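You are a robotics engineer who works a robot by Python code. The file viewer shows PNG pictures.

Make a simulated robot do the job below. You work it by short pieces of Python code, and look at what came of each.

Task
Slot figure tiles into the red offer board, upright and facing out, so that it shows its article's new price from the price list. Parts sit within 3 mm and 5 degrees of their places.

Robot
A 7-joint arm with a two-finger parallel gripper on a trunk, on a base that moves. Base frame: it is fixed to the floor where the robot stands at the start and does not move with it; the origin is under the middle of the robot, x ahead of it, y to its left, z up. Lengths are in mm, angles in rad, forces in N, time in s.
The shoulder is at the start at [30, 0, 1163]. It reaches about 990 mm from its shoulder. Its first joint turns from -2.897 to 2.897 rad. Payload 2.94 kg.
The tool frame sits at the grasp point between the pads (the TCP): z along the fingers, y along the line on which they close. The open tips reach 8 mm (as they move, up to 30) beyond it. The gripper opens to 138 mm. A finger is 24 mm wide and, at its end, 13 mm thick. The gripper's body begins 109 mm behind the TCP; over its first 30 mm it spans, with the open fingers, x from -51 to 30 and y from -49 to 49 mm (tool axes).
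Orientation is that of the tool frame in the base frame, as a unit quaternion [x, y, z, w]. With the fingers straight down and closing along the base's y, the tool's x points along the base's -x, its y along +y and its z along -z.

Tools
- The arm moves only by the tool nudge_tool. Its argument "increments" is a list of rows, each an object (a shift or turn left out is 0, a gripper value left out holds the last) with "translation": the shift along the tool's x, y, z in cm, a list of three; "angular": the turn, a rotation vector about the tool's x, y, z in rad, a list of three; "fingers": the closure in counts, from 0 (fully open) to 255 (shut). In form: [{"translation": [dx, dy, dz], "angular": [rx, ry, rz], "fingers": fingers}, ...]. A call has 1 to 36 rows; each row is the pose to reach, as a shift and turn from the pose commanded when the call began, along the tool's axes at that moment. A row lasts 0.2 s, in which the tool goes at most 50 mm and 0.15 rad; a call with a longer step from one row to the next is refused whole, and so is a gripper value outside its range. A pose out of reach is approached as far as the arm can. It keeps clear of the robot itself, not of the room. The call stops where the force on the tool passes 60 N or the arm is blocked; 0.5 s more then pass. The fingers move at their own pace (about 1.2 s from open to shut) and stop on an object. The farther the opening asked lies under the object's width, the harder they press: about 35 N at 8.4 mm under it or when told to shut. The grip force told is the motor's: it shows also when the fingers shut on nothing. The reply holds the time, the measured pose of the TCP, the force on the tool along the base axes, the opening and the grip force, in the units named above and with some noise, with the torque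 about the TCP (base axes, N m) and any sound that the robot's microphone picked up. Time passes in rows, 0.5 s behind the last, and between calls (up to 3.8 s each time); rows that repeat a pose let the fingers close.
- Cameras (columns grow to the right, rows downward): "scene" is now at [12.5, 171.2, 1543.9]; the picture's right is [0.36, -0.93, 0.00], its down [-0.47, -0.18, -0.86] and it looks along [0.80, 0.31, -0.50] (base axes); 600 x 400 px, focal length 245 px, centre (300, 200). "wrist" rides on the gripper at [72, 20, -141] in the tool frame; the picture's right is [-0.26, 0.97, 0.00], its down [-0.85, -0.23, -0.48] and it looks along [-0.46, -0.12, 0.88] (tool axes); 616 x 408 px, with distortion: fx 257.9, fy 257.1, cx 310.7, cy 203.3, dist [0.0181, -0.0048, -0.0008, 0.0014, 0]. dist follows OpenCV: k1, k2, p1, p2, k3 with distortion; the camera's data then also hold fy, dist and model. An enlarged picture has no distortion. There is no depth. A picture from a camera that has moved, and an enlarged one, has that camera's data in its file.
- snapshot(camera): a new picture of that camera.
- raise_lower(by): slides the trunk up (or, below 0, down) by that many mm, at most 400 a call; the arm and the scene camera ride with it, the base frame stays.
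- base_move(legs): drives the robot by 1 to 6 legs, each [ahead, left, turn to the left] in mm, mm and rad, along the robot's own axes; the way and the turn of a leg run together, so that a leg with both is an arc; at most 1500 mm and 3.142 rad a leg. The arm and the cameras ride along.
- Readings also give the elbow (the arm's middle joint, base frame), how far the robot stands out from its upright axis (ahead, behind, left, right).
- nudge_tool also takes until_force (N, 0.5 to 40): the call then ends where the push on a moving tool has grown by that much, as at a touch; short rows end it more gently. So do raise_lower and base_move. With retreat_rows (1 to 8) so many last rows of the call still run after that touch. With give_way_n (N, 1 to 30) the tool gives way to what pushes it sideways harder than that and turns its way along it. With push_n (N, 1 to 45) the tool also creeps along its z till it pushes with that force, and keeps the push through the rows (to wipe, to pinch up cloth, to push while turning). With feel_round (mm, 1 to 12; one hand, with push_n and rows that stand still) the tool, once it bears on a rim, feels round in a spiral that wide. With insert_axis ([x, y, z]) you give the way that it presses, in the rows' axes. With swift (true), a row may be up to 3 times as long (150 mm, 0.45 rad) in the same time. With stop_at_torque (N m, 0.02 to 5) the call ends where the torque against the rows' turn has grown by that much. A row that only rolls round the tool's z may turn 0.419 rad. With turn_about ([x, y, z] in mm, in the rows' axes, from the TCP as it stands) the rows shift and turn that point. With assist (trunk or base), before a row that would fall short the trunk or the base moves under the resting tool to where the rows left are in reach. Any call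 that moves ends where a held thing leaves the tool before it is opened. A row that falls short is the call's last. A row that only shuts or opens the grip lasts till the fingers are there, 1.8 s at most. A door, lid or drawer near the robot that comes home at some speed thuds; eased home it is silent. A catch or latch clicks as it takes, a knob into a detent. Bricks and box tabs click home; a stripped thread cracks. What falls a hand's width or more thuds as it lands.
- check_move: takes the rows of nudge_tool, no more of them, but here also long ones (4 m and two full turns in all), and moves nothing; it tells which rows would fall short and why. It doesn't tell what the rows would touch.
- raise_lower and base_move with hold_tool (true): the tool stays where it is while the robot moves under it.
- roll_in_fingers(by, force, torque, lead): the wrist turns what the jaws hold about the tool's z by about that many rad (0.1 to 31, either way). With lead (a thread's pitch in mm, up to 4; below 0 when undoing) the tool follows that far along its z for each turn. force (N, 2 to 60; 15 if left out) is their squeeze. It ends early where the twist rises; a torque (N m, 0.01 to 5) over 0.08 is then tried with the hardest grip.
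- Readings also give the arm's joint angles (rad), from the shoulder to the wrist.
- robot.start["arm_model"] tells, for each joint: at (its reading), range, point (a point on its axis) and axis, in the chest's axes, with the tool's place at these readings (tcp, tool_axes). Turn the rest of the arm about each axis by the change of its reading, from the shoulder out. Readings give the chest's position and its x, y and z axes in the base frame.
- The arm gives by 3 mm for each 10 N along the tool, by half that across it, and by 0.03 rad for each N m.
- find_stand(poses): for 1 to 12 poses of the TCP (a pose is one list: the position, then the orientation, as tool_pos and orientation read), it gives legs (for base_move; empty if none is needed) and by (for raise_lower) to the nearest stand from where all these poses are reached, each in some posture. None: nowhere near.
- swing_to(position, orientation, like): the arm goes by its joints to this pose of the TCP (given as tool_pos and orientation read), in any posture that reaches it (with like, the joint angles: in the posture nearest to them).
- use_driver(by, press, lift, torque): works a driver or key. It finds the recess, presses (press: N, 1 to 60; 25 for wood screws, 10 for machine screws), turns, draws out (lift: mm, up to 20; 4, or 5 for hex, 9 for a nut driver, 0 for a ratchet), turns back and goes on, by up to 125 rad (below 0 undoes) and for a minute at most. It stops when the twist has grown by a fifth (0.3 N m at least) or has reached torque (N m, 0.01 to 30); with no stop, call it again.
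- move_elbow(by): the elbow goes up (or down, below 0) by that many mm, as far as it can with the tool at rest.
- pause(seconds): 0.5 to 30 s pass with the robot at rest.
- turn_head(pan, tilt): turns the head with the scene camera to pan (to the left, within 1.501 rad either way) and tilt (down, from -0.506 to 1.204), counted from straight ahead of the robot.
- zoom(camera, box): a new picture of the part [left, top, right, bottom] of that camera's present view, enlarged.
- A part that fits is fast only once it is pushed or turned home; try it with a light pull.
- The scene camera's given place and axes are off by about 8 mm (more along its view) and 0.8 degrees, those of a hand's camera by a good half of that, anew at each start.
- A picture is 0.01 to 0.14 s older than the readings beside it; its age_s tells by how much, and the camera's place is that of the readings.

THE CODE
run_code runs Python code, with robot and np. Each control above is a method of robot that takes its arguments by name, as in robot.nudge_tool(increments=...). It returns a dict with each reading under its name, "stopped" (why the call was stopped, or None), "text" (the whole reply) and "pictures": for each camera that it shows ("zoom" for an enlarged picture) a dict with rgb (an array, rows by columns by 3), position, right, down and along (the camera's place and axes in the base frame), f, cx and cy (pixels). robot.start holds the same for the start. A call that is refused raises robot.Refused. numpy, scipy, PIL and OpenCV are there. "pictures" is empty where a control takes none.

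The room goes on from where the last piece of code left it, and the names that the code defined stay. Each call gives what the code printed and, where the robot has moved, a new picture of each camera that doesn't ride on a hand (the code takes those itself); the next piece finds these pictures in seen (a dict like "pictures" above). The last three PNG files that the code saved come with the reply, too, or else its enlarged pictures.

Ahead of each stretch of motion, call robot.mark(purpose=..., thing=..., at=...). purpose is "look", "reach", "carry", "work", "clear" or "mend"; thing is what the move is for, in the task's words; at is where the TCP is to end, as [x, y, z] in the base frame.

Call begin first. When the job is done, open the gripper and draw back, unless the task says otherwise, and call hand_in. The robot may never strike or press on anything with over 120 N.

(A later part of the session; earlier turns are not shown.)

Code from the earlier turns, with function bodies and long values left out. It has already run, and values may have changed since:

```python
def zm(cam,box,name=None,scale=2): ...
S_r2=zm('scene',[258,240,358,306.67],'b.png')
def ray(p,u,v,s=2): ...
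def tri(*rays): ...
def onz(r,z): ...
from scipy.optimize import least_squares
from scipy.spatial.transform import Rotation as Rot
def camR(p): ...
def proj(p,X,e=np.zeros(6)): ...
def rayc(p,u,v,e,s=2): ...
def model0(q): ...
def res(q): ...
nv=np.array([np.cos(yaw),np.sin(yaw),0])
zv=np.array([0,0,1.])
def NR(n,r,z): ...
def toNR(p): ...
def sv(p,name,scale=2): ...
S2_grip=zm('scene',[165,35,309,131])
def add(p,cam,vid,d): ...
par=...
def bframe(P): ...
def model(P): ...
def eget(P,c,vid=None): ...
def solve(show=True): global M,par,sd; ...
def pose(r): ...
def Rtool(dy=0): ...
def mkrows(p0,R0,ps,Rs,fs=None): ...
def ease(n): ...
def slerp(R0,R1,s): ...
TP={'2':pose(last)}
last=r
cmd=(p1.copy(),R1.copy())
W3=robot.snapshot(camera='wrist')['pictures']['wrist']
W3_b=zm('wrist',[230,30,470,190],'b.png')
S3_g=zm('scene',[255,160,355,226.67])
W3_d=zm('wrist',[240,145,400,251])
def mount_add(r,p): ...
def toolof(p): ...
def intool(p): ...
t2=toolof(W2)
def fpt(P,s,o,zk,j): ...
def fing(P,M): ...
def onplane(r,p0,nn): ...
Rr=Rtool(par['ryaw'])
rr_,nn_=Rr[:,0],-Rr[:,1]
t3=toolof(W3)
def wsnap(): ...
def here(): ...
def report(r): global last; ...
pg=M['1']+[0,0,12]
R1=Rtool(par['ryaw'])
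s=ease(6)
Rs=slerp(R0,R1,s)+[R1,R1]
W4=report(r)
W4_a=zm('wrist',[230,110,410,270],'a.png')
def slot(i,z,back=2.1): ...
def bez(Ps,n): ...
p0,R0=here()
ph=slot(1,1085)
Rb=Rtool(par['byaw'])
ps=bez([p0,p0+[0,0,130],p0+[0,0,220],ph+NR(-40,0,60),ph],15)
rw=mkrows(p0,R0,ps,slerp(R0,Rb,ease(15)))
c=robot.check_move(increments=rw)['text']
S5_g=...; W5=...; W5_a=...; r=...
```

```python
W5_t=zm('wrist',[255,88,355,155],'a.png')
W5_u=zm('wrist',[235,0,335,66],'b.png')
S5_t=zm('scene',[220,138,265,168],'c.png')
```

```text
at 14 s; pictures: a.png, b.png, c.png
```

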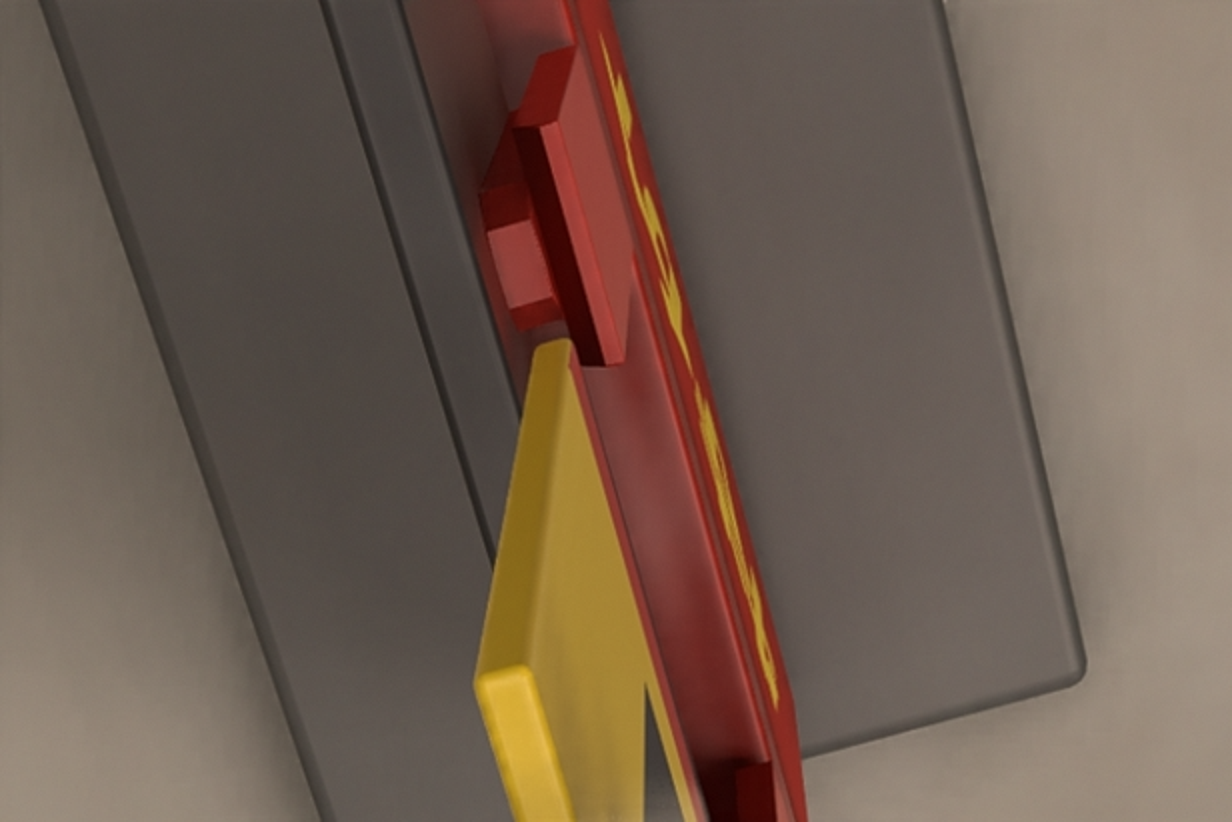

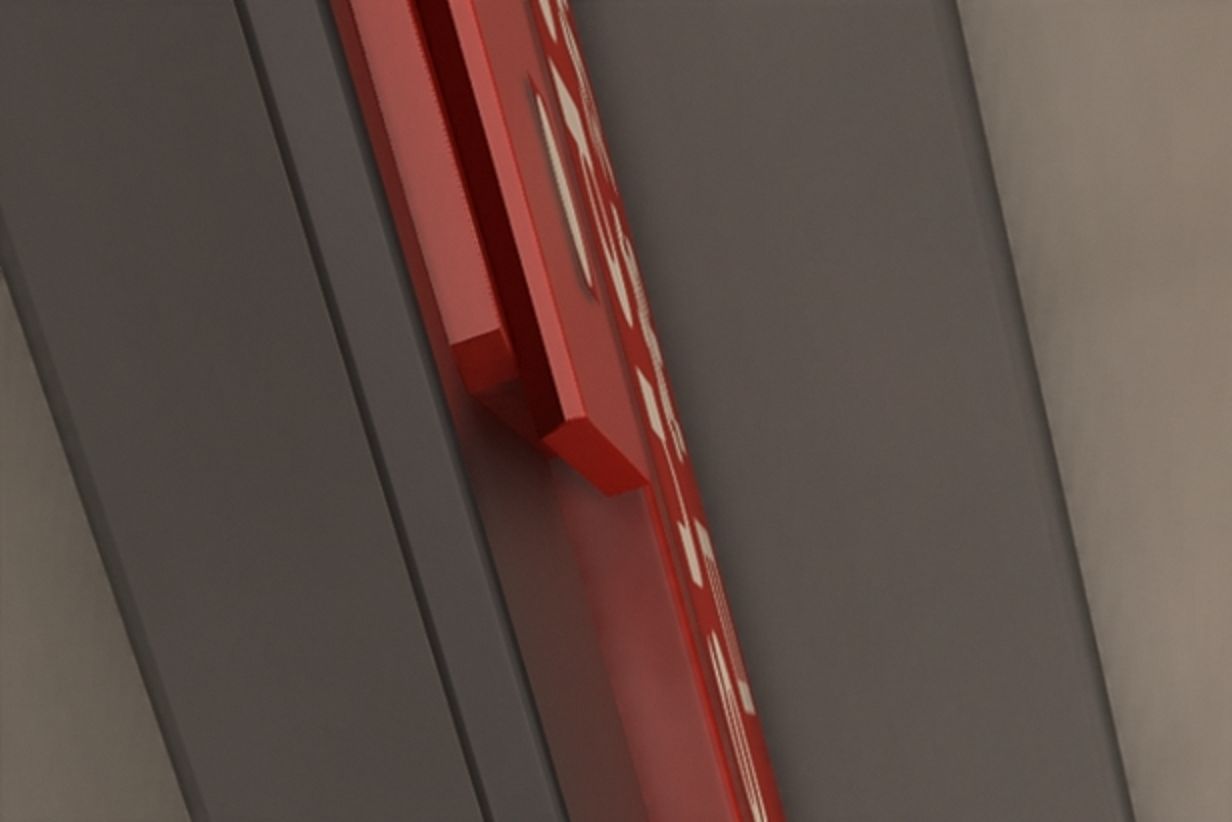

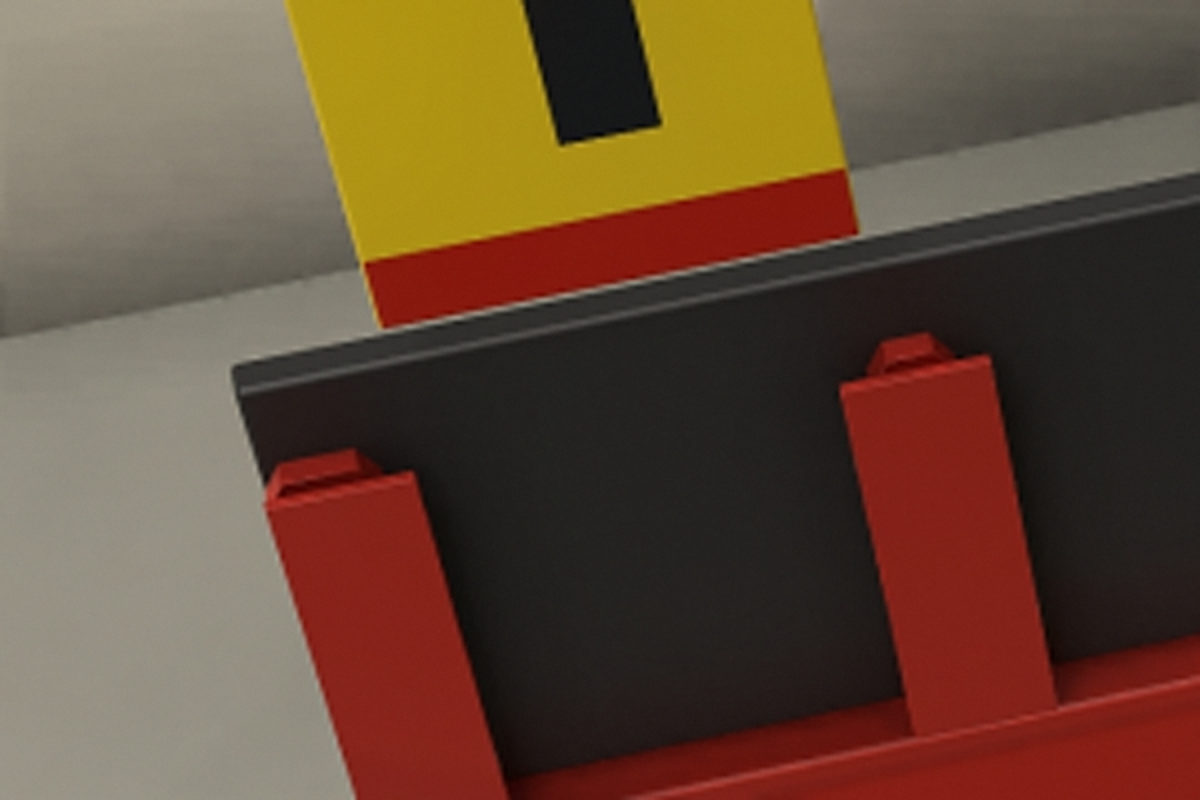

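```python
add(W5_t,'W','W5',dict(T3=(555,121),T2=(624,362),F3=(575,44),F1=(772,762)))
add(W5_u,'W','W5',dict(T4=(583,416),F4=(648,483),dot=(565,190)))
add(S5_g,'S','S5',dict(T0=(300,503),T1=(368,490),T2=(558,451),T3=(626,438),T4=(811,401),T5=(939,375),F1=(412,645),F2=(592,606),F3=(656,593),F4=(830,556),F5=(953,530),Kl=(286,453),Hl=(284,441),dot=(887,495),Bml=(350,661)))
solve()
def toB(x):
    B=bframe(par);o=B(0,0,0);A=np.array([B(1,0,0)-o,B(0,1,0)-o,zv]);return A@(np.asarray(x)-o)
eW=eget(par,'W','W5');eS=eget(par,'S','S5');print([round(par[f'vW5_{i}']*(1 if i<3 else 1000),2) for i in range(6)],[round(par[f'vS5_{i}']*(1 if i<3 else 1000),2) for i in range(6)])
z2=par['bz']+par['h2'];z3=par['bz']+par['h3'];z1=par['bz']+par['h1']
for uv in((486,230),(510,310),(529,219),(553,298),(540,125),(607,365),(555,121)):print('spacer/lip top',uv,toB(onz(rayc(W5_t,*uv,eW),z2)))
for uv in((481,193),(521,331),(513,128)):print('chamfer low',uv,toB(onz(rayc(W5_t,*uv,eW),z2-4)))
for uv in((451,345),(499,329),(566,420)):print('spacer3 top',uv,toB(onz(rayc(W5_u,*uv,eW),z2)))
for uv in((469,394),(541,439)):print('chamfer3 low',uv,toB(onz(rayc(W5_u,*uv,eW),z2-4)))
for p,uv in((W5_t,(402,0)),(W5_t,(521,415)),(W5_t,(323,0)),(W5_u,(329,0)),(W5_u,(568,820))):print('back plate',toB(onz(rayc(p,*uv,eW),z3)))
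for p,uv in((W5_t,(543,53)),(W5_t,(737,769)),(W5_u,(611,496)),(W5_u,(650,820))):print('lip foot rear',toB(onz(rayc(p,*uv,eW),z1)))
a=tri(rayc(W5_t,530,666,eW),rayc(S5_g,510,101,eS));print('TR',toB(a[0]),a[1])
b=tri(rayc(W5_t,571,337,eW),rayc(S5_t,860,233,eS));print('BR',toB(b[0]),b[1])
t,R=toolof(W5);print('in tool',R.T@(a[0]-t),R.T@(b[0]-t))
print('BR back',toB(onz(rayc(W5_t,535,345,eW),b[0][2])))
print('bottom edge',toB(onz(rayc(W5_t,706,820,eW),b[0][2])))
print('top edge',toB(onz(rayc(W5_a,435,500,eW),a[0][2])),toB(onz(rayc(W5_a,487,678,eW),a[0][2])),toB(onz(rayc(W5_a,530,820,eW),a[0][2])))
print('BL',toB(onplane(rayc(S5_t,384,329,eS),b[0],R[:,1])),'TL',toB(onplane(rayc(S5_g,270,146,eS),a[0],R[:,1])))
print('tool',toB(t))
```

```text
rms 0.49354918177728685 [('W2', 'T6', array([-1.9,  0.8])), ('W2', 'T8', array([-2.2,  0.7])), ('W2', 'F7', array([ 1.5, -1.3])), ('W2', 'Bml', array([0.8, 2. ])), ('W3', 'T1', array([2.4, 0. ])), ('W5', 'dot', array([-3.3,  0.3]))]
rn=674.17±0.53, rr=-253.40±0.43, ryaw=-0.31±0.08, zt=900.67±2.34, tw=58.59±0.11, pitch=84.71±0.20, gap=109.82±0.48, tt=2.61±0.08, th=85.00±10.00, bn=987.78±0.52, br=-251.85±0.46, byaw=-0.22±0.07, bz=819.48±2.44, bw=358.28±0.52, h1=86.22±0.38, h2=145.34±0.44, h3=157.27±0.61, dT=1.48±0.29, dF=1.26±0.27, dK=8.54±0.59, dH=13.79±0.58, dotr=-17.99±0.16, dotz=105.10±0.45, win=52.58±0.11, s1=-134.59±0.22, s2=-62.96±0.15, s3=26.68±0.16, s4=98.38±0.23, dn3=-0.06±0.37, dr3=0.06±0.40, dn9=-0.02±0.34, dr9=0.09±0.29, dn5=-0.12±0.33, dr5=0.09±0.25, dn0=-0.03±0.34, dr0=0.13±0.30, dn7=0.24±0.39, dr7=0.01±0.42, dn8=-0.02±0.37, dr8=-0.08±0.40, dn2=-0.10±0.34, dr2=-0.07±0.29, dn1=-0.12±0.33, dr1=-0.10±0.25, dn4=0.05±0.34, dr4=-0.07±0.30, dn6=0.19±0.39, dr6=-0.05±0.41, eS0=-1.54±0.78, eS1=-0.43±1.60, eS2=1.34±2.12, eS3=0.73±0.07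, eS4=0.13±0.07, eS5=1.25±0.07, eW0=-0.12±0.21, eW1=3.33±1.16, eW2=-0.89±2.16, eW3=-0.16±0.05, eW4=0.25±0.06, eW5=0.10±0.05, fx=13.16±0.49, fy1=14.81±0.20, fy2=13.93±0.21, fzo=-73.09±2.41, fz3=-51.62±2.43, fL=40.19±0.24
[np.float64(0.33), np.float64(-0.41), np.float64(0.55), np.float64(0.45), np.float64(1.16), np.float64(0.46)] [np.float64(-0.05), np.float64(-0.05), np.float64(0.12), np.float64(0.08), np.float64(-0.15), np.float64(-0.45)]
spacer/lip top (486, 230) [  9.05 -95.67 145.34]
spacer/lip top (510, 310) [   8.99 -101.95  145.34]
spacer/lip top (529, 219) [  5.55 -95.79 145.34]
spacer/lip top (553, 298) [   5.43 -101.99  145.34]
spacer/lip top (540, 125) [  2.73 -89.42 145.34]
spacer/lip top (607, 365) [   2.72 -108.08  145.34]
spacer/lip top (555, 121) [  1.52 -89.46 145.34]
chamfer low (481, 193) [  8.97 -93.39 141.34]
chamfer low (521, 331) [   8.97 -104.32  141.34]
chamfer low (513, 128) [  5.11 -89.45 141.34]
spacer3 top (451, 345) [  9.   -30.3  145.34]
spacer3 top (499, 329) [  5.52 -30.31 145.34]
spacer3 top (566, 420) [  2.77 -36.52 145.34]
chamfer3 low (469, 394) [  9.11 -32.83 141.34]
chamfer3 low (541, 439) [  5.1  -36.71 141.34]
back plate [  9.16 -77.45 157.27]
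back plate [   9.36 -107.88  157.27]
back plate [ 14.71 -75.91 157.27]
back plate [  9.23 -12.69 157.27]
back plate [  9.33 -60.04 157.27]
lip foot rear [  4.61 -89.19  86.22]
lip foot rear [   4.95 -160.71   86.22]
lip foot rear [  4.79 -36.65  86.22]
lip foot rear [  9.13 -60.95  86.22]
TR [   2.78 -101.79  255.76] [0.4121966615501885, 0.4121966615503464]
BR [   3.24 -101.79  167.19] [0.009492279516916413, 0.009492279516721292]
in tool [31.22  2.25 11.23] [31.04  1.98 99.79]
BR back [   5.95 -101.64  167.19]
bottom edge [   3.37 -139.77  167.19]
top edge [   5.66 -102.03  255.76] [   5.98 -119.18  255.76] [   6.12 -134.21  255.76]
BL [   3.53 -159.86  166.76] TL [   3.07 -160.56  255.04]
tool [   5.16 -133.02  266.93]
at 14 s; pictures: none, as the robot has not moved
```

```python
def Bvec(dn,dr,dz):
    B=bframe(par);return B(dn,dr,dz)-B(0,0,0)
def rel(offs,dyaw=0,fs=None,rot=None,**kw):
    p0,R0=here();R1=Rot.from_rotvec(zv*np.radians(dyaw) if rot is None else Bvec(*np.radians(rot))).as_matrix()@R0
    return robot.nudge_tool(increments=mkrows(p0,R0,[p0+Bvec(*o) for o in offs],[R1]*len(offs),fs),**kw)
r=rel([(0.8,-2.2,-3.5),(1.2,-3.5,-8),(1.4,-3.6,-13),(2.2,-3.6,-18)],dyaw=0.3,until_force=4)
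W6=report(r)
W6_t=zm('wrist',[255,88,355,155],'a.png')
W6_u=zm('wrist',[235,0,335,66])
S6_g=zm('scene',[205,115,305,181.67])
S6_t=zm('scene',[220,138,265,168],'c.png')
```

```text
stopped None t 15.5 | read [ 994.73 -390.1  1066.2 ] cam [ 995.07 -389.37 1067.42] rot(deg, about n r z) [-0.07  0.03  0.11] F [ 0.73 -0.29  0.2 ] T [0.0, 0.03, -0.03] open 2.8 grip 31.7 j [-0.127, 0.808, 0.134, 1.004, -0.101, 1.333, -1.325]
at 16 s; pictures: scene, a.png, c.png
```

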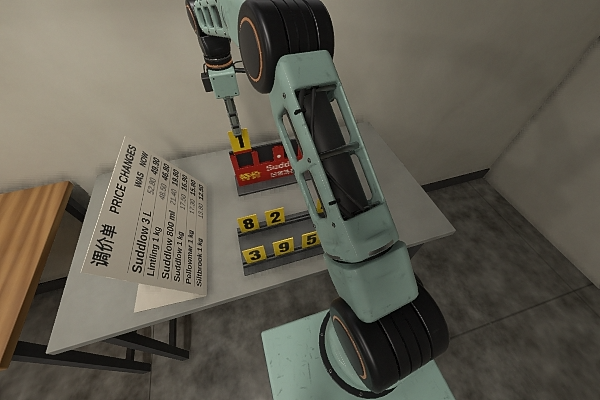

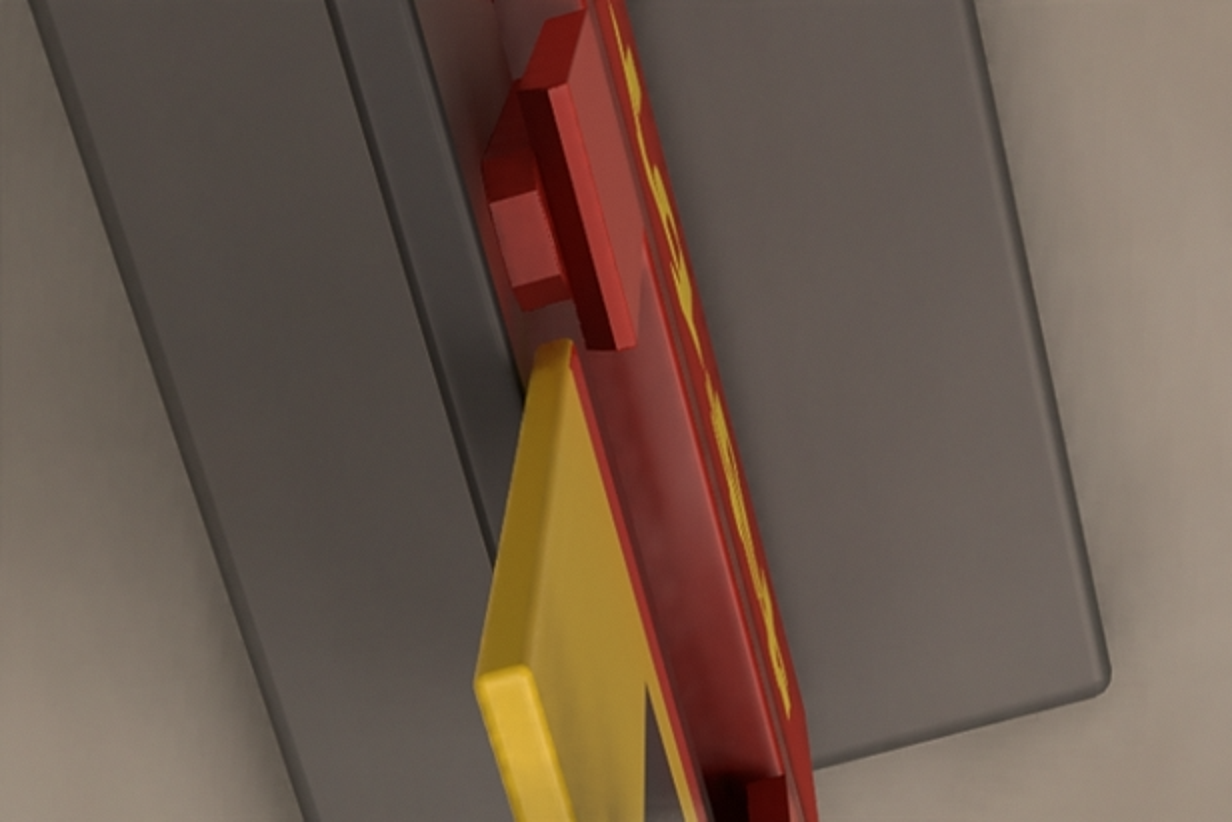

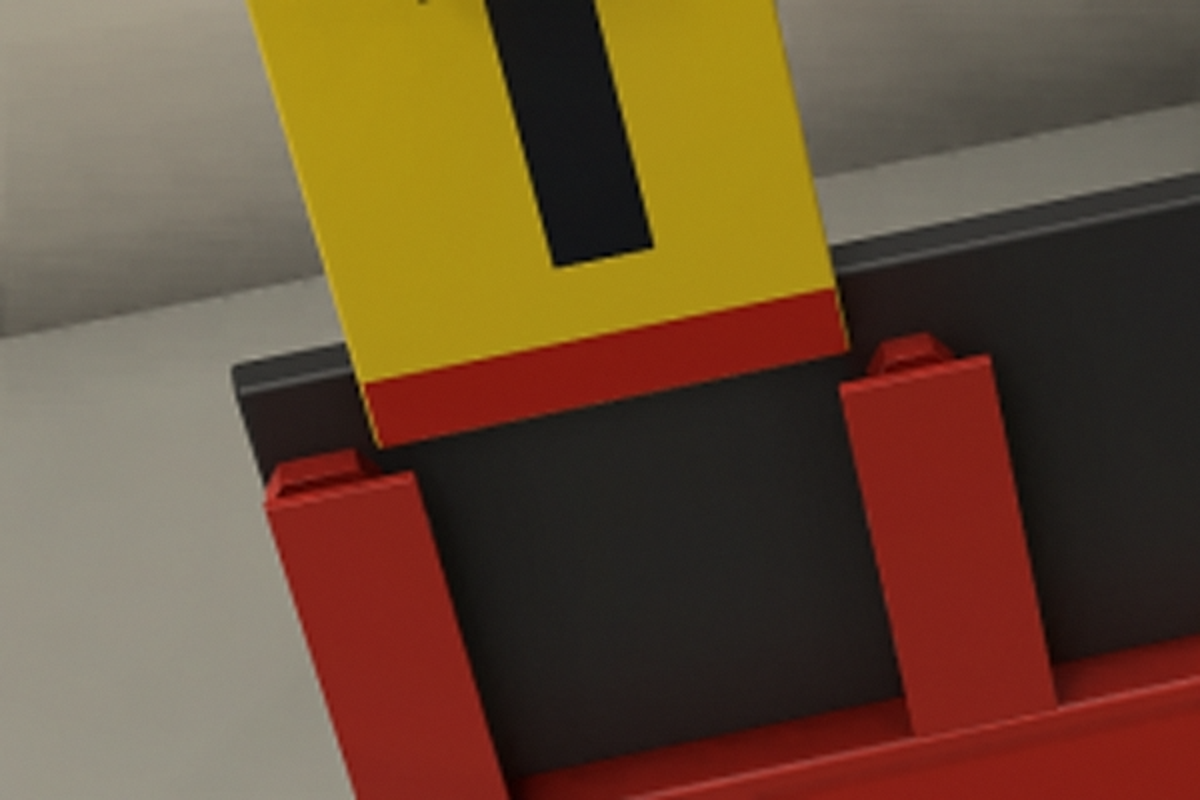

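```python
def Bp(n,r_,z):return bframe(par)(n,r_,z)
def feat(name):
    # name: kind + slot + side  e.g. 'sb1R' spacer top back, 'sf' spacer top front, 'lt' lip top front, 'lf' lip foot front
    k,i,s_=name[:2],name[2],(1 if name[3]=='R' else -1);c=par['s'+i]
    return {'sb':Bp(9.03,c+s_*32.67,par['h2']),'sf':Bp(5.5,c+s_*32.67,par['h2']),'lt':Bp(1.5,c+s_*26.45,par['h2']),'lf':Bp(1.3,c+s_*26.35,par['h1'])}[k]
def fitview(c,obs):
    e0=eget(par,c)
    def rs(d):return np.concatenate([(proj(p,feat(k) if isinstance(k,str) else k,e0+d)[0]-[u/2,v/2])/0.8 for p,k,u,v in obs]+[d/np.array([1,1,1,.002,.002,.002])])
    s=least_squares(rs,np.zeros(6),x_scale=[1,1,1,.002,.002,.002]);print(c,'corr',s.x*[1,1,1,1e3,1e3,1e3],'res',np.abs(s.fun[:-6]).max().round(2))
    return e0+s.x
eW=fitview('W',[(W6_t,'sb2L',490,201),(W6_t,'sb1R',514,288),(W6_t,'sf2L',536,189),(W6_t,'sf1R',560,275),(W6_t,'lt2L',566,83),(W6_t,'lt1R',636,346),(W6_t,'lf2L',585,8),(W6_t,'lf1L',785,775)])
eS=fitview('S',[(S6_t,'lt1L',414,477),(S6_t,'lt1R',841,391),(S6_t,'lt2L',990,361),(S6_t,'lf1R',914,736),(S6_t,'lf2L',1058,707),(S6_t,'sb1L',356,449),(S6_t,'sb1R',880,341),(S6_t,'sb2L',929,332)])
b=tri(rayc(W6_t,571,337,eW),rayc(S6_t,850,350,eS));print('BR',toB(b[0]),b[1])
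t,R=toolof(W6)
print('BR back',toB(onz(rayc(W6_t,535,345,eW),b[0][2])),'bottom edge',toB(onz(rayc(W6_t,706,820,eW),b[0][2])))
print('BL',toB(onplane(rayc(S6_t,382,448,eS),b[0],R[:,1])))
print('TR',toB(onz(rayc(W6_t,530,666,eW),b[0][2]+88.5)))
print('tool',toB(t))
```

```text
W corr [-0.31 -0.7   0.25  0.23  0.21  0.99] res 0.86
S corr [-0.14 -0.11  0.32  0.11  0.01 -0.06] res 0.89
BR [   5.74 -105.86  147.83] [0.05640822922824881, 0.05640822922816279]
BR back [   8.46 -105.78  147.83] bottom edge [   5.51 -143.98  147.83]
BL [   5.4  -164.06  147.56]
TR [   5.5  -106.31  236.33]
tool [   6.76 -137.55  247.95]
at 16 s; pictures: none, as the robot has not moved
```

```python
def ins_rows(dn,dr,depth):
    zs=list(np.linspace(0,depth-3,int(np.ceil((depth-3)/5))+1)[1:])+[depth-1,depth+0.5,depth+1.5]
    return [(dn,dr,-z) for z in zs]
r=rel(ins_rows(0.1,0.4,61.5),dyaw=-0.25,until_force=4)
W7=report(r);print(toB(toolof(W7)[0]))
W7_t=zm('wrist',[240,60,400,190],'a.png')
S7_t=zm('scene',[210,130,285,180],'c.png')
```

```text
stopped None t 18.7 | read [ 995.89 -391.72 1005.1 ] cam [ 995.44 -388.99 1006.64] rot(deg, about n r z) [-0.02  0.16 -0.51] F [0.45 0.88 0.2 ] T [-0.03, 0.0, 0.03] open 2.8 grip 31.3 j [-0.143, 0.855, 0.098, 1.094, -0.082, 1.194, -1.321]
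[   7.13 -137.17  187.16]
at 19 s; pictures: scene, a.png, c.png
```

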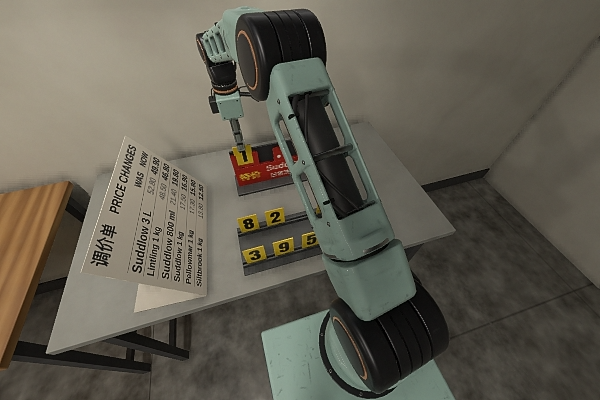

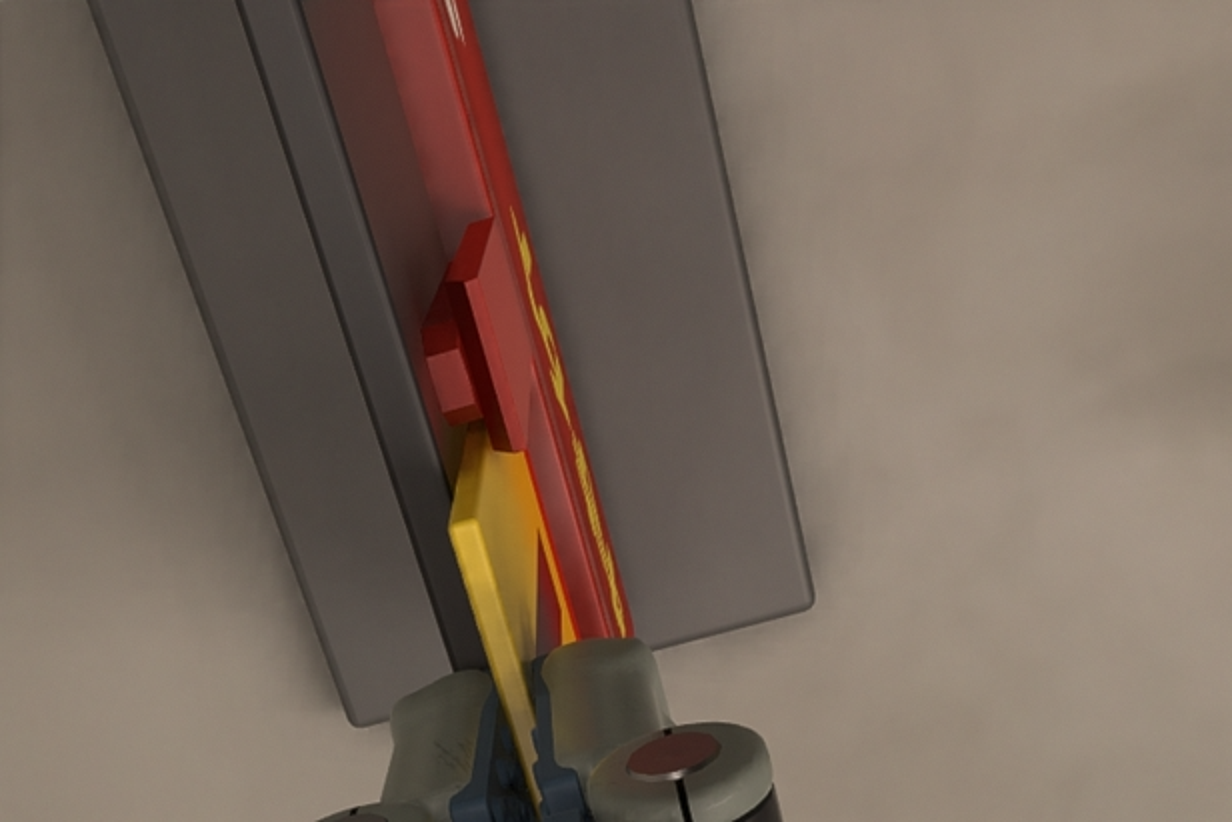

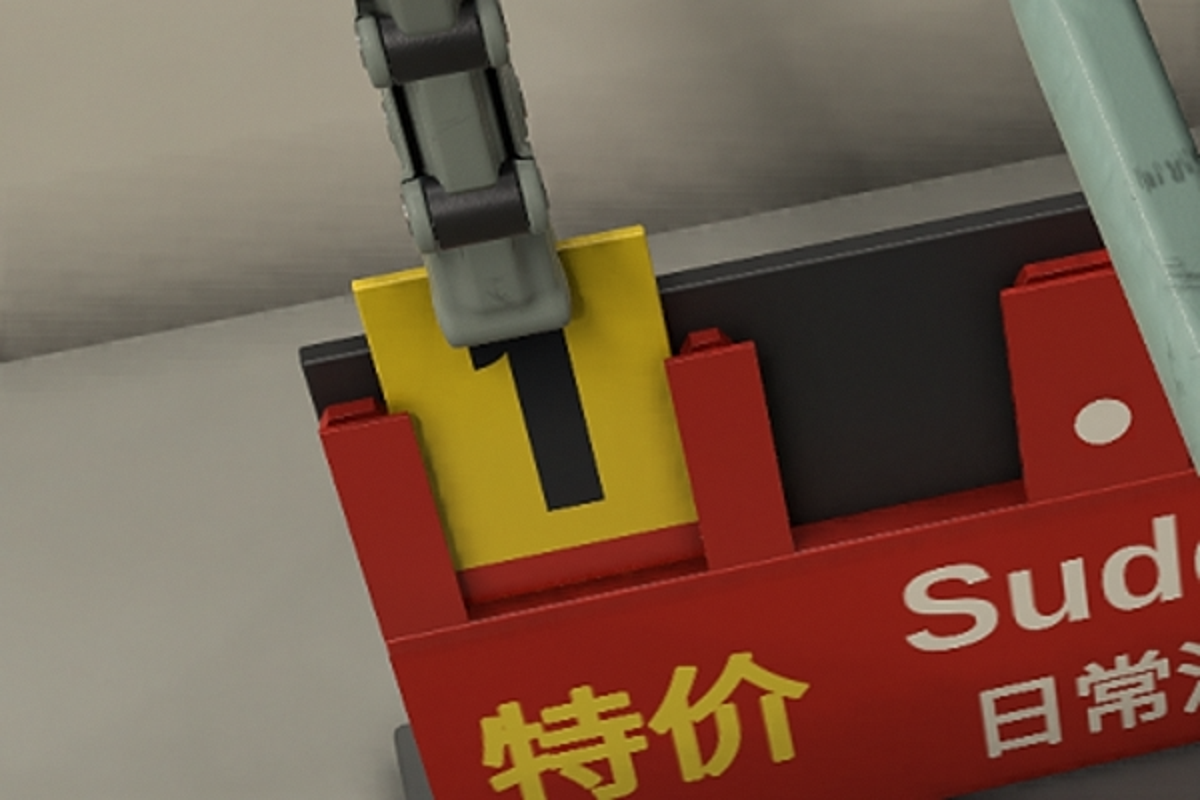

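```python
eW=fitview('W',[(W7_t,'sb2L',428,356),(W7_t,'sb1R',443,413),(W7_t,'sf2L',459,348),(W7_t,'sf1R',476,404),(W7_t,'lt2L',476,279),(W7_t,'lt1R',525,448),(W7_t,'lf2L',493,216)])
eS=fitview('S',[(S7_t,'lt1L',409,416),(S7_t,'lt1R',665,364),(S7_t,'lt2L',754,345),(S7_t,'lf1R',708,571),(S7_t,'lf2L',795,553),(S7_t,'lf1L',469,622),(S7_t,'lt2R',1001,297)])
b=tri(rayc(W7_t,475,517,eW),rayc(S7_t,645,233,eS));print('TR',toB(b[0]),b[1],'bottom',toB(b[0])[2]-88.5)
print('TL',toB(onplane(rayc(S7_t,354,292,eS),b[0],nv)))
print('BL',toB(onplane(rayc(S7_t,468,607,eS),b[0],nv)),toB(onplane(rayc(S7_t,704,557,eS),b[0],nv)))
print(last['text'])
```

```text
W corr [-0.01 -0.   -0.38 -0.19  0.85  0.77] res 1.05
S corr [-0.03 -0.12 -0.12  0.39  0.14 -0.55] res 0.82
TR [   5.49 -106.27  176.03] [0.029454141274694028, 0.029454141275012412] bottom 87.527903982976
TL [   5.27 -164.88  175.77]
BL [   5.29 -160.49   86.93] [   5.49 -108.55   86.78]
time: 18.7
tool_pos: [826.1, 680.3, 1005.1]
orientation: [0.806, -0.591, 0.002, 0.0]
wrist_force: [0.7, -0.7, 0.2]
ft_torque: [-0.03, 0.0, 0.03]
opening: 2.8
grip_force: 31.3
joint angles: [-0.143, 0.855, 0.098, 1.094, -0.082, 1.194, -1.321]
elbow: [537.5, 502.7, 1374.1]
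joints allow a turn about the tool's z of: [4.712, -1.92]
trunk travel left (down, up): [-383.0, 70.0]
robot x, y, heading: [245.7, 359.9, 0.316]
stands out: [698.0, 283.0, 283.0, 283.0]
chest position: [246.0, 361.6, 1163.5]
chest axes: [[0.9504, 0.3111, 0.0], [-0.3111, 0.9504, 0.0], [0.0, 0.0, 1.0]]
head pan, tilt: [-0.279, 0.922]
at 19 s; pictures: none, as the robot has not moved
```

```python
def release(name,dz=0.0):
    p0,R0=here()
    robot.mark(purpose='clear',thing='figure tile '+name,at=[float(x) for x in p0+[0,0,30]])
    offs=[(0,0,-dz),(0,0,-dz),(0,0,10),(0,0,30)];fs=[None,200,200,200]
    if dz==0:offs=offs[1:];fs=fs[1:]
    r=rel(offs,fs=fs);return report(r)
def reach(name,n=13):
    p0,R0=here();pg=M[name]+[0,0,11.5];R1=Rtool(par['ryaw'])
    pa=pg+[0,0,24]
    ps=bez([p0,p0+NR(-50,0,25),pa+[0,0,130],pa+[0,0,50],pa,pg],n)
    Rs=slerp(R0,R1,ease(n));fs=[200]*(n-2)+[210,210]
    print(toNR(np.array(ps)))
    rw=mkrows(p0,R0,ps,Rs,fs)
    c=robot.check_move(increments=rw)['text']
    if not c.startswith('every row'):print(c);return
    robot.mark(purpose='reach',thing='figure tile '+name,at=[float(x) for x in pg])
    r=robot.nudge_tool(increments=rw);w=report(r);print('target',toNR(pg));return w
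W8=release('1',1.0)
S8_t=zm('scene',[210,130,285,180],'a.png')
if last['stopped'] is None and last['opening']>20:
    W9=reach('6')
    W9_t=zm('wrist',[230,110,410,230],'b.png')
```

```text
stopped None t 20.4 | read [ 993.66 -389.72 1036.5 ] cam [ 994.57 -388.62 1035.46] rot(deg, about n r z) [-0.23  0.14 -0.49] F [-0.32 -0.63 -0.1 ] T [-0.02, -0.01, -0.04] open 30.2 grip 0.1 j [-0.14, 0.824, 0.103, 1.065, -0.08, 1.255, -1.323]
[[ 984.13 -384.85 1039.72]
 [ 967.7  -370.89 1044.16]
 [ 947.4  -347.39 1047.4 ]
 [ 924.22 -316.07 1048.79]
 [ 899.18 -278.86 1047.69]
 [ 873.38 -237.98 1043.37]
 [ 848.07 -195.95 1034.97]
 [ 824.68 -155.67 1021.42]
 [ 804.99 -120.76 1001.46]
 [ 791.46  -96.2   974.69]
 [ 785.69  -85.51  946.13]
 [ 784.63  -83.51  924.2 ]
 [ 784.59  -83.44  912.17]]
stopped None t 23.4 | read [787.84 -83.11 911.  ] cam [788.2  -82.53 910.5 ] rot(deg, about n r z) [0.5  0.19 0.09] F [0.13 0.57 0.3 ] T [0.0, -0.02, -0.03] open 23.9 grip 0.0 j [0.435, 0.567, 0.009, 1.958, 0.009, 0.62, -2.002]
target [784.59 -83.44 912.17]
at 23 s; pictures: scene, a.png, b.png
```

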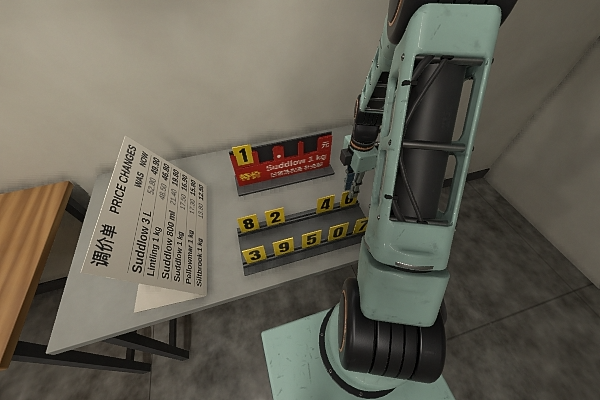

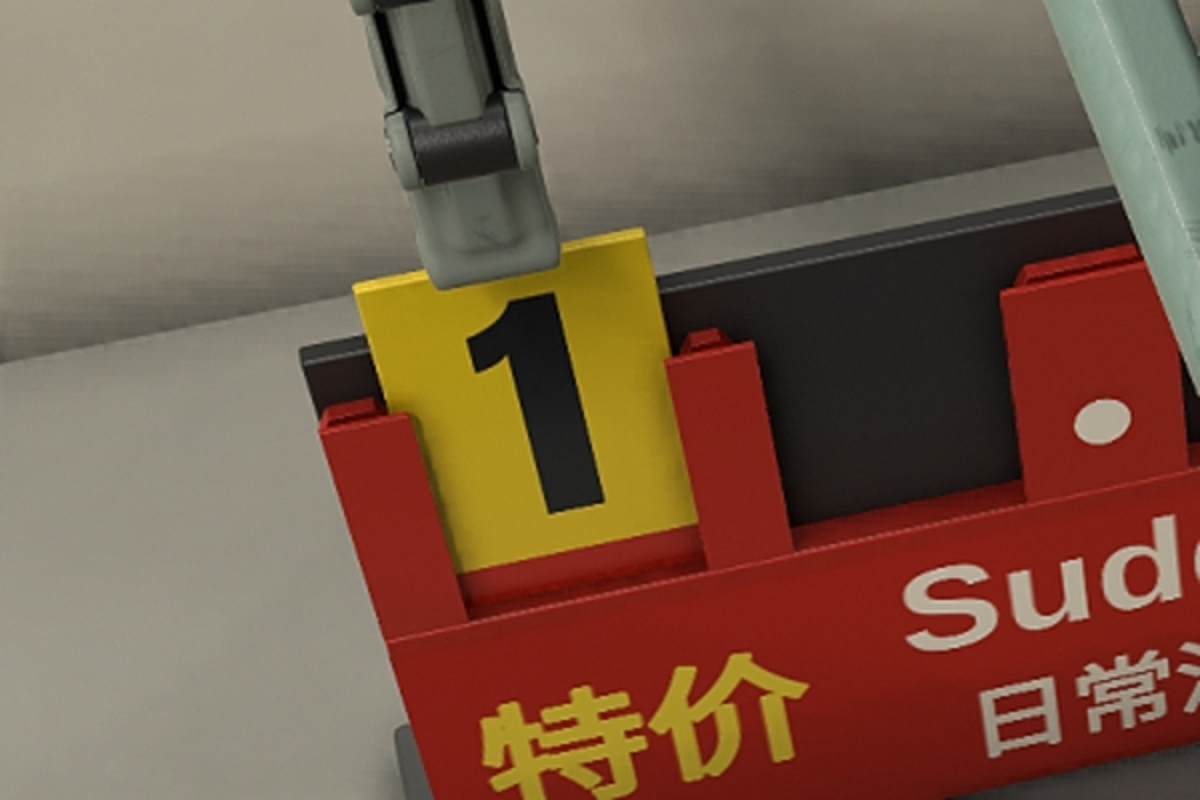

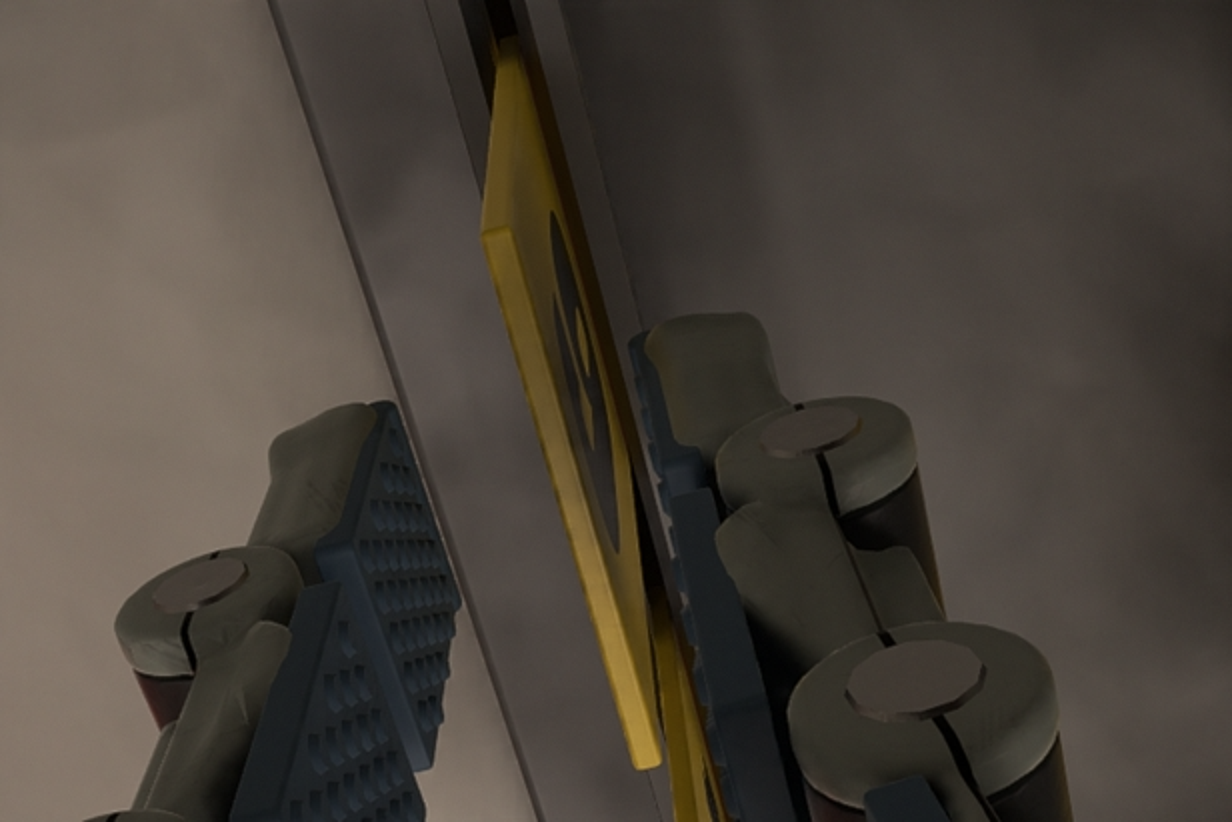

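```python
def tile_in_tool(p,Rf,Rb_,Lf,Lb):
    e=eget(par,'W');q=intool(p);t,R=toolof(p);up=R.T@zv
    def pts(z):return [onplane(rayc(q,*uv,e),np.array([0,0,z]),up) for uv in(Rf,Rb_,Lf,Lb)]
    def f(z):a=pts(z[0]);return [np.linalg.norm(a[0]+a[1]-a[2]-a[3])/2-par['tw']]
    z=least_squares(f,[11.]).x[0];a=pts(z);c=np.mean(a,0);d=(a[0]+a[1]-a[2]-a[3])
    print('centre in tool',c,'yaw',np.degrees(np.arctan2(d[1],d[0])));return c
c=tile_in_tool(W9_t,(512,228),(481,234),(662,765),(635,771))
e=eget(par,'W')
print('held tile 1 ref',[onz(rayc(intool(W5_t),*uv,e),11.2) for uv in((530,666),(474,680))],[onz(rayc(intool(W5_t),*uv,e),99.7) for uv in((571,337),(535,345))])
print([onplane(rayc(intool(W4_a),*uv,e),np.array([par['fx'],0,0]),np.array([1,0,0])) for uv in((662,355),(394,421),(708,555),(331,641))])
```

```text
centre in tool [-0.12  3.65 10.95] yaw 0.4707427375034716
held tile 1 ref [array([30.61,  1.52, 11.2 ]), array([30.67, -1.34, 11.2 ])] [array([30.9 ,  1.26, 99.7 ]), array([31.06, -1.45, 99.7 ])]
[array([ 13.16,  14.81, -14.12]), array([ 13.16, -15.15, -13.78]), array([ 13.16,  15.76, -54.53]), array([ 13.16, -15.87, -54.35])]
at 23 s; pictures: none, as the robot has not moved
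```

```python
def T(p,R):
    A=np.eye(4);A[:3,:3]=R;A[:3,3]=p;return A
def Tof(w):return T(*toolof(w))
def Rz(d):return Rot.from_rotvec(zv*np.radians(d)).as_matrix()
def relT(w,o,dy):p,R=toolof(w);return T(p+Bvec(*o),Rz(dy)@R)
steps=[(T(*TP['2']),T(*cmd),W3),(Tof(W3),T(NR(784.72,-252.9,912.16),Rtool(np.radians(-.30))),W4),(Tof(W4),T(ph,Rb),W5),(Tof(W5),relT(W5,(2.2,-3.6,-18),.3),W6),(Tof(W6),relT(W6,(.1,.4,-63),-.25),W7),(Tof(W7),relT(W7,(0,0,30),0),W8),(Tof(W8),T(M['6']+[0,0,11.5],Rtool(par['ryaw'])),W9)]
C=T(*TP['2'])
for a,b,w in steps:
    C=C@np.linalg.inv(a)@b;m=Tof(w)
    print('cmd',toNR(C[:3,3]),np.degrees(toNR(Rot.from_matrix(C[:3,:3]@Rtool(0).T).as_rotvec())),'meas-cmd',toNR(m[:3,3]-C[:3,3]),np.degrees(toNR(Rot.from_matrix(m[:3,:3]@C[:3,:3].T).as_rotvec())))
```

```text
cmd [ 784.68 -254.76  984.06] [ 0.    0.   -0.28] meas-cmd [0.23 2.24 1.12] [ 0.04 -0.19  0.23]
cmd [ 784.73 -255.09  911.04] [-0.04  0.19 -0.53] meas-cmd [0.84 1.48 0.09] [-0.09 -0.21  0.12]
cmd [ 993.03 -387.19 1085.9 ] [ 0.09  0.21 -0.32] meas-cmd [0.41 2.33 0.5 ] [-0.2  -0.09 -0.17]
cmd [ 995.26 -390.85 1067.92] [ 0.09  0.21 -0.02] meas-cmd [-0.19  1.47 -0.49] [-0.16 -0.19  0.13]
cmd [ 995.57 -390.62 1004.92] [ 0.09  0.21 -0.27] meas-cmd [-0.13  1.63  1.72] [-0.11 -0.06 -0.23]
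cmd [ 995.54 -390.57 1034.92] [ 0.09  0.21 -0.27] meas-cmd [-0.97  1.95  0.54] [-0.33 -0.08 -0.21]
cmd [786.87 -85.31 909.61] [ 0.33  0.08 -0.09] meas-cmd [1.33 2.78 0.89] [0.17 0.11 0.18]
at 23 s; pictures: none, as the robot has not moved
```

```python
C[:3,3]+=NR(0.2,2.0,0.6);C[:3,:3]=Rot.from_rotvec(NR(*np.radians([-.1,-.1,0]))).as_matrix()@C[:3,:3]
def go(ps,Rs,fs=None,check=False,**kw):
    global C
    rw=mkrows(C[:3,3],C[:3,:3],ps,Rs,fs)
    if check:
        c=robot.check_move(increments=rw)['text']
        if not c.startswith('every row'):raise RuntimeError(c)
    r=robot.nudge_tool(increments=rw,**kw);w=report(r)
    C=T(ps[-1],Rs[-1]) if r['stopped'] is None else Tof(w)
    print('   cmd',toNR(ps[-1]));return w
R1=Rtool(par['ryaw']);p=C[:3,3]+NR(-3.6,-0.3,0.3)
W10=go([p,p,p],[R1]*3,[220,255,255])
W10_t=zm('wrist',[230,110,410,230],'b.png')
```

```text
stopped None t 24.5 | read [782.64 -84.91 910.3 ] cam [784.75 -83.31 911.39] rot(deg, about n r z) [ 0.07 -0.01 -0.39] F [-0.1  -0.03 -0.2 ] T [0.0, -0.01, 0.01] open 3.0 grip 31.9 j [0.424, 0.559, -0.002, 1.976, 0.002, 0.609, -1.986]
['mean force: [-0.19, -0.11, -0.06]']
   cmd [783.47 -83.61 910.51]
at 25 s; pictures: scene, b.png
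```

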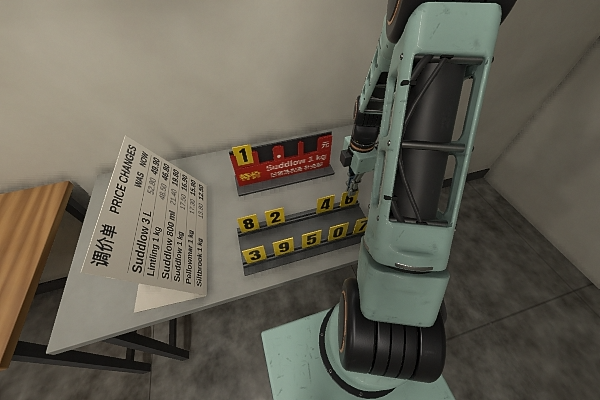

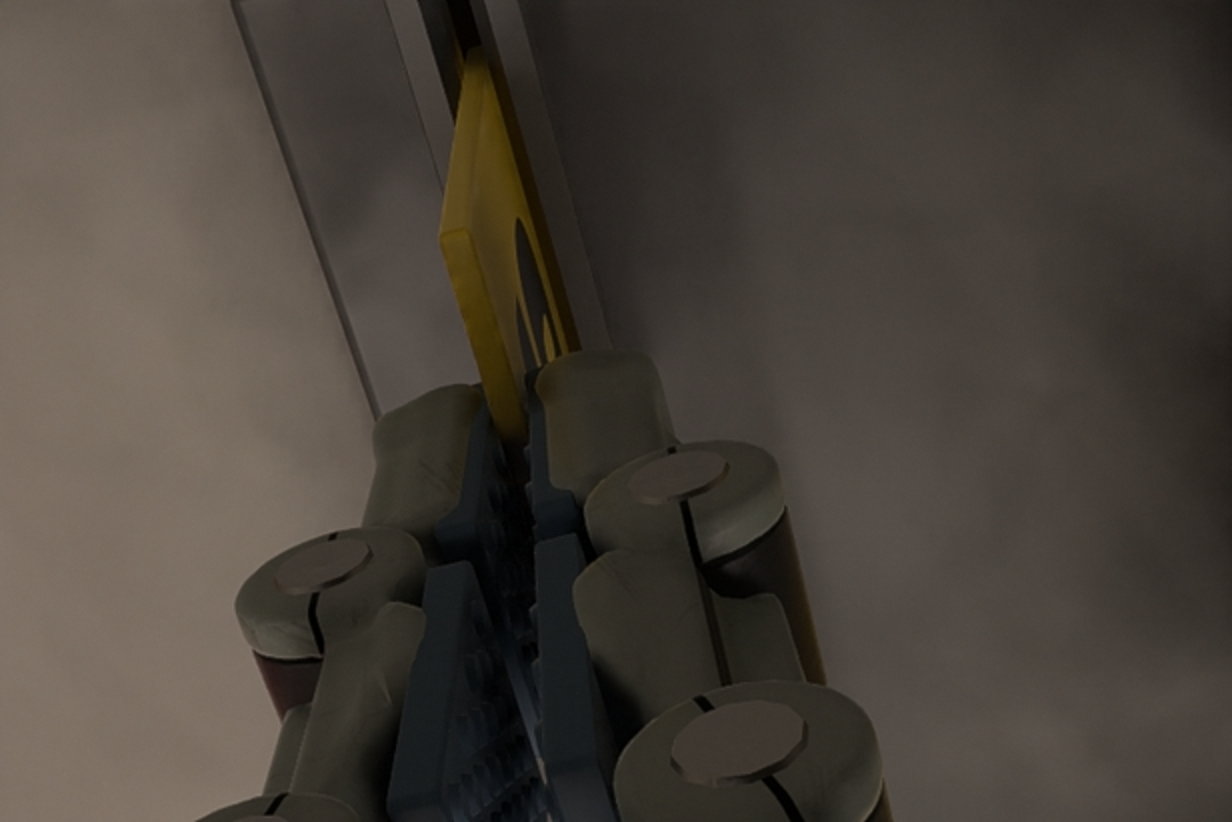

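```python
def held_off(p,top,bot,ztop=11.2):
    e=eget(par,'W');a=onz(rayc(intool(p),*top,e),ztop);b=onz(rayc(intool(p),*bot,e),ztop+88.5);print(a,b);return (a[0]+b[0])/2-par['tw']/2
def carry(name,i,off,n=15,lift=(130,220)):
    p0=C[:3,3].copy();R0=C[:3,:3].copy();Rb=Rtool(par['byaw'])
    ph=Bp(5.0,par[f's{i}']-off-0.5,253.0)
    ps=bez([p0,p0+[0,0,lift[0]],p0+[0,0,lift[1]],ph+NR(-60,0,60),ph+NR(-20,0,25),ph],n)
    print(toNR(np.array(ps)))
    robot.mark(purpose='carry',thing='figure tile '+name,at=[float(x) for x in Bp(7.1,par[f's{i}']-off-.5,186.5)])
    return go(ps,slerp(R0,Rb,ease(n)),check=True)
off=held_off(W10_t,(469,229),(484,45));print(off)
W11=carry('6',2,off)
W11_t=zm('wrist',[255,88,355,155],'a.png')
S11_t=zm('scene',[240,134,285,164],'c.png')
```

```text
[29.86  1.54 11.2 ] [30.22  0.36 99.7 ]
0.7417919401881115
[[ 783.48  -83.62  920.56]
 [ 783.59  -83.8   938.4 ]
 [ 784.33  -84.93  963.47]
 [ 787.11  -89.14  994.59]
 [ 794.57 -100.28 1028.82]
 [ 809.14 -121.52 1060.3 ]
 [ 830.06 -151.07 1083.85]
 [ 854.64 -184.45 1098.84]
 [ 880.71 -218.08 1106.76]
 [ 906.75 -249.45 1109.04]
 [ 931.59 -276.57 1106.68]
 [ 954.16 -297.63 1100.35]
 [ 973.12 -310.84 1090.75]
 [ 986.38 -315.62 1079.99]
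 [ 993.03 -316.04 1072.48]]
stopped None t 27.9 | read [ 991.2 -318.7 1072. ] cam [ 991.85 -317.37 1073.82] rot(deg, about n r z) [-0.07  0.02 -0.35] F [ 0.44 -0.38  0.3 ] T [0.0, 0.03, 0.02] open 3.0 grip 31.7 j [-0.012, 0.757, 0.126, 1.079, -0.087, 1.312, -1.433]
   cmd [ 993.03 -316.04 1072.48]
at 28 s; pictures: scene, a.png, c.png
```

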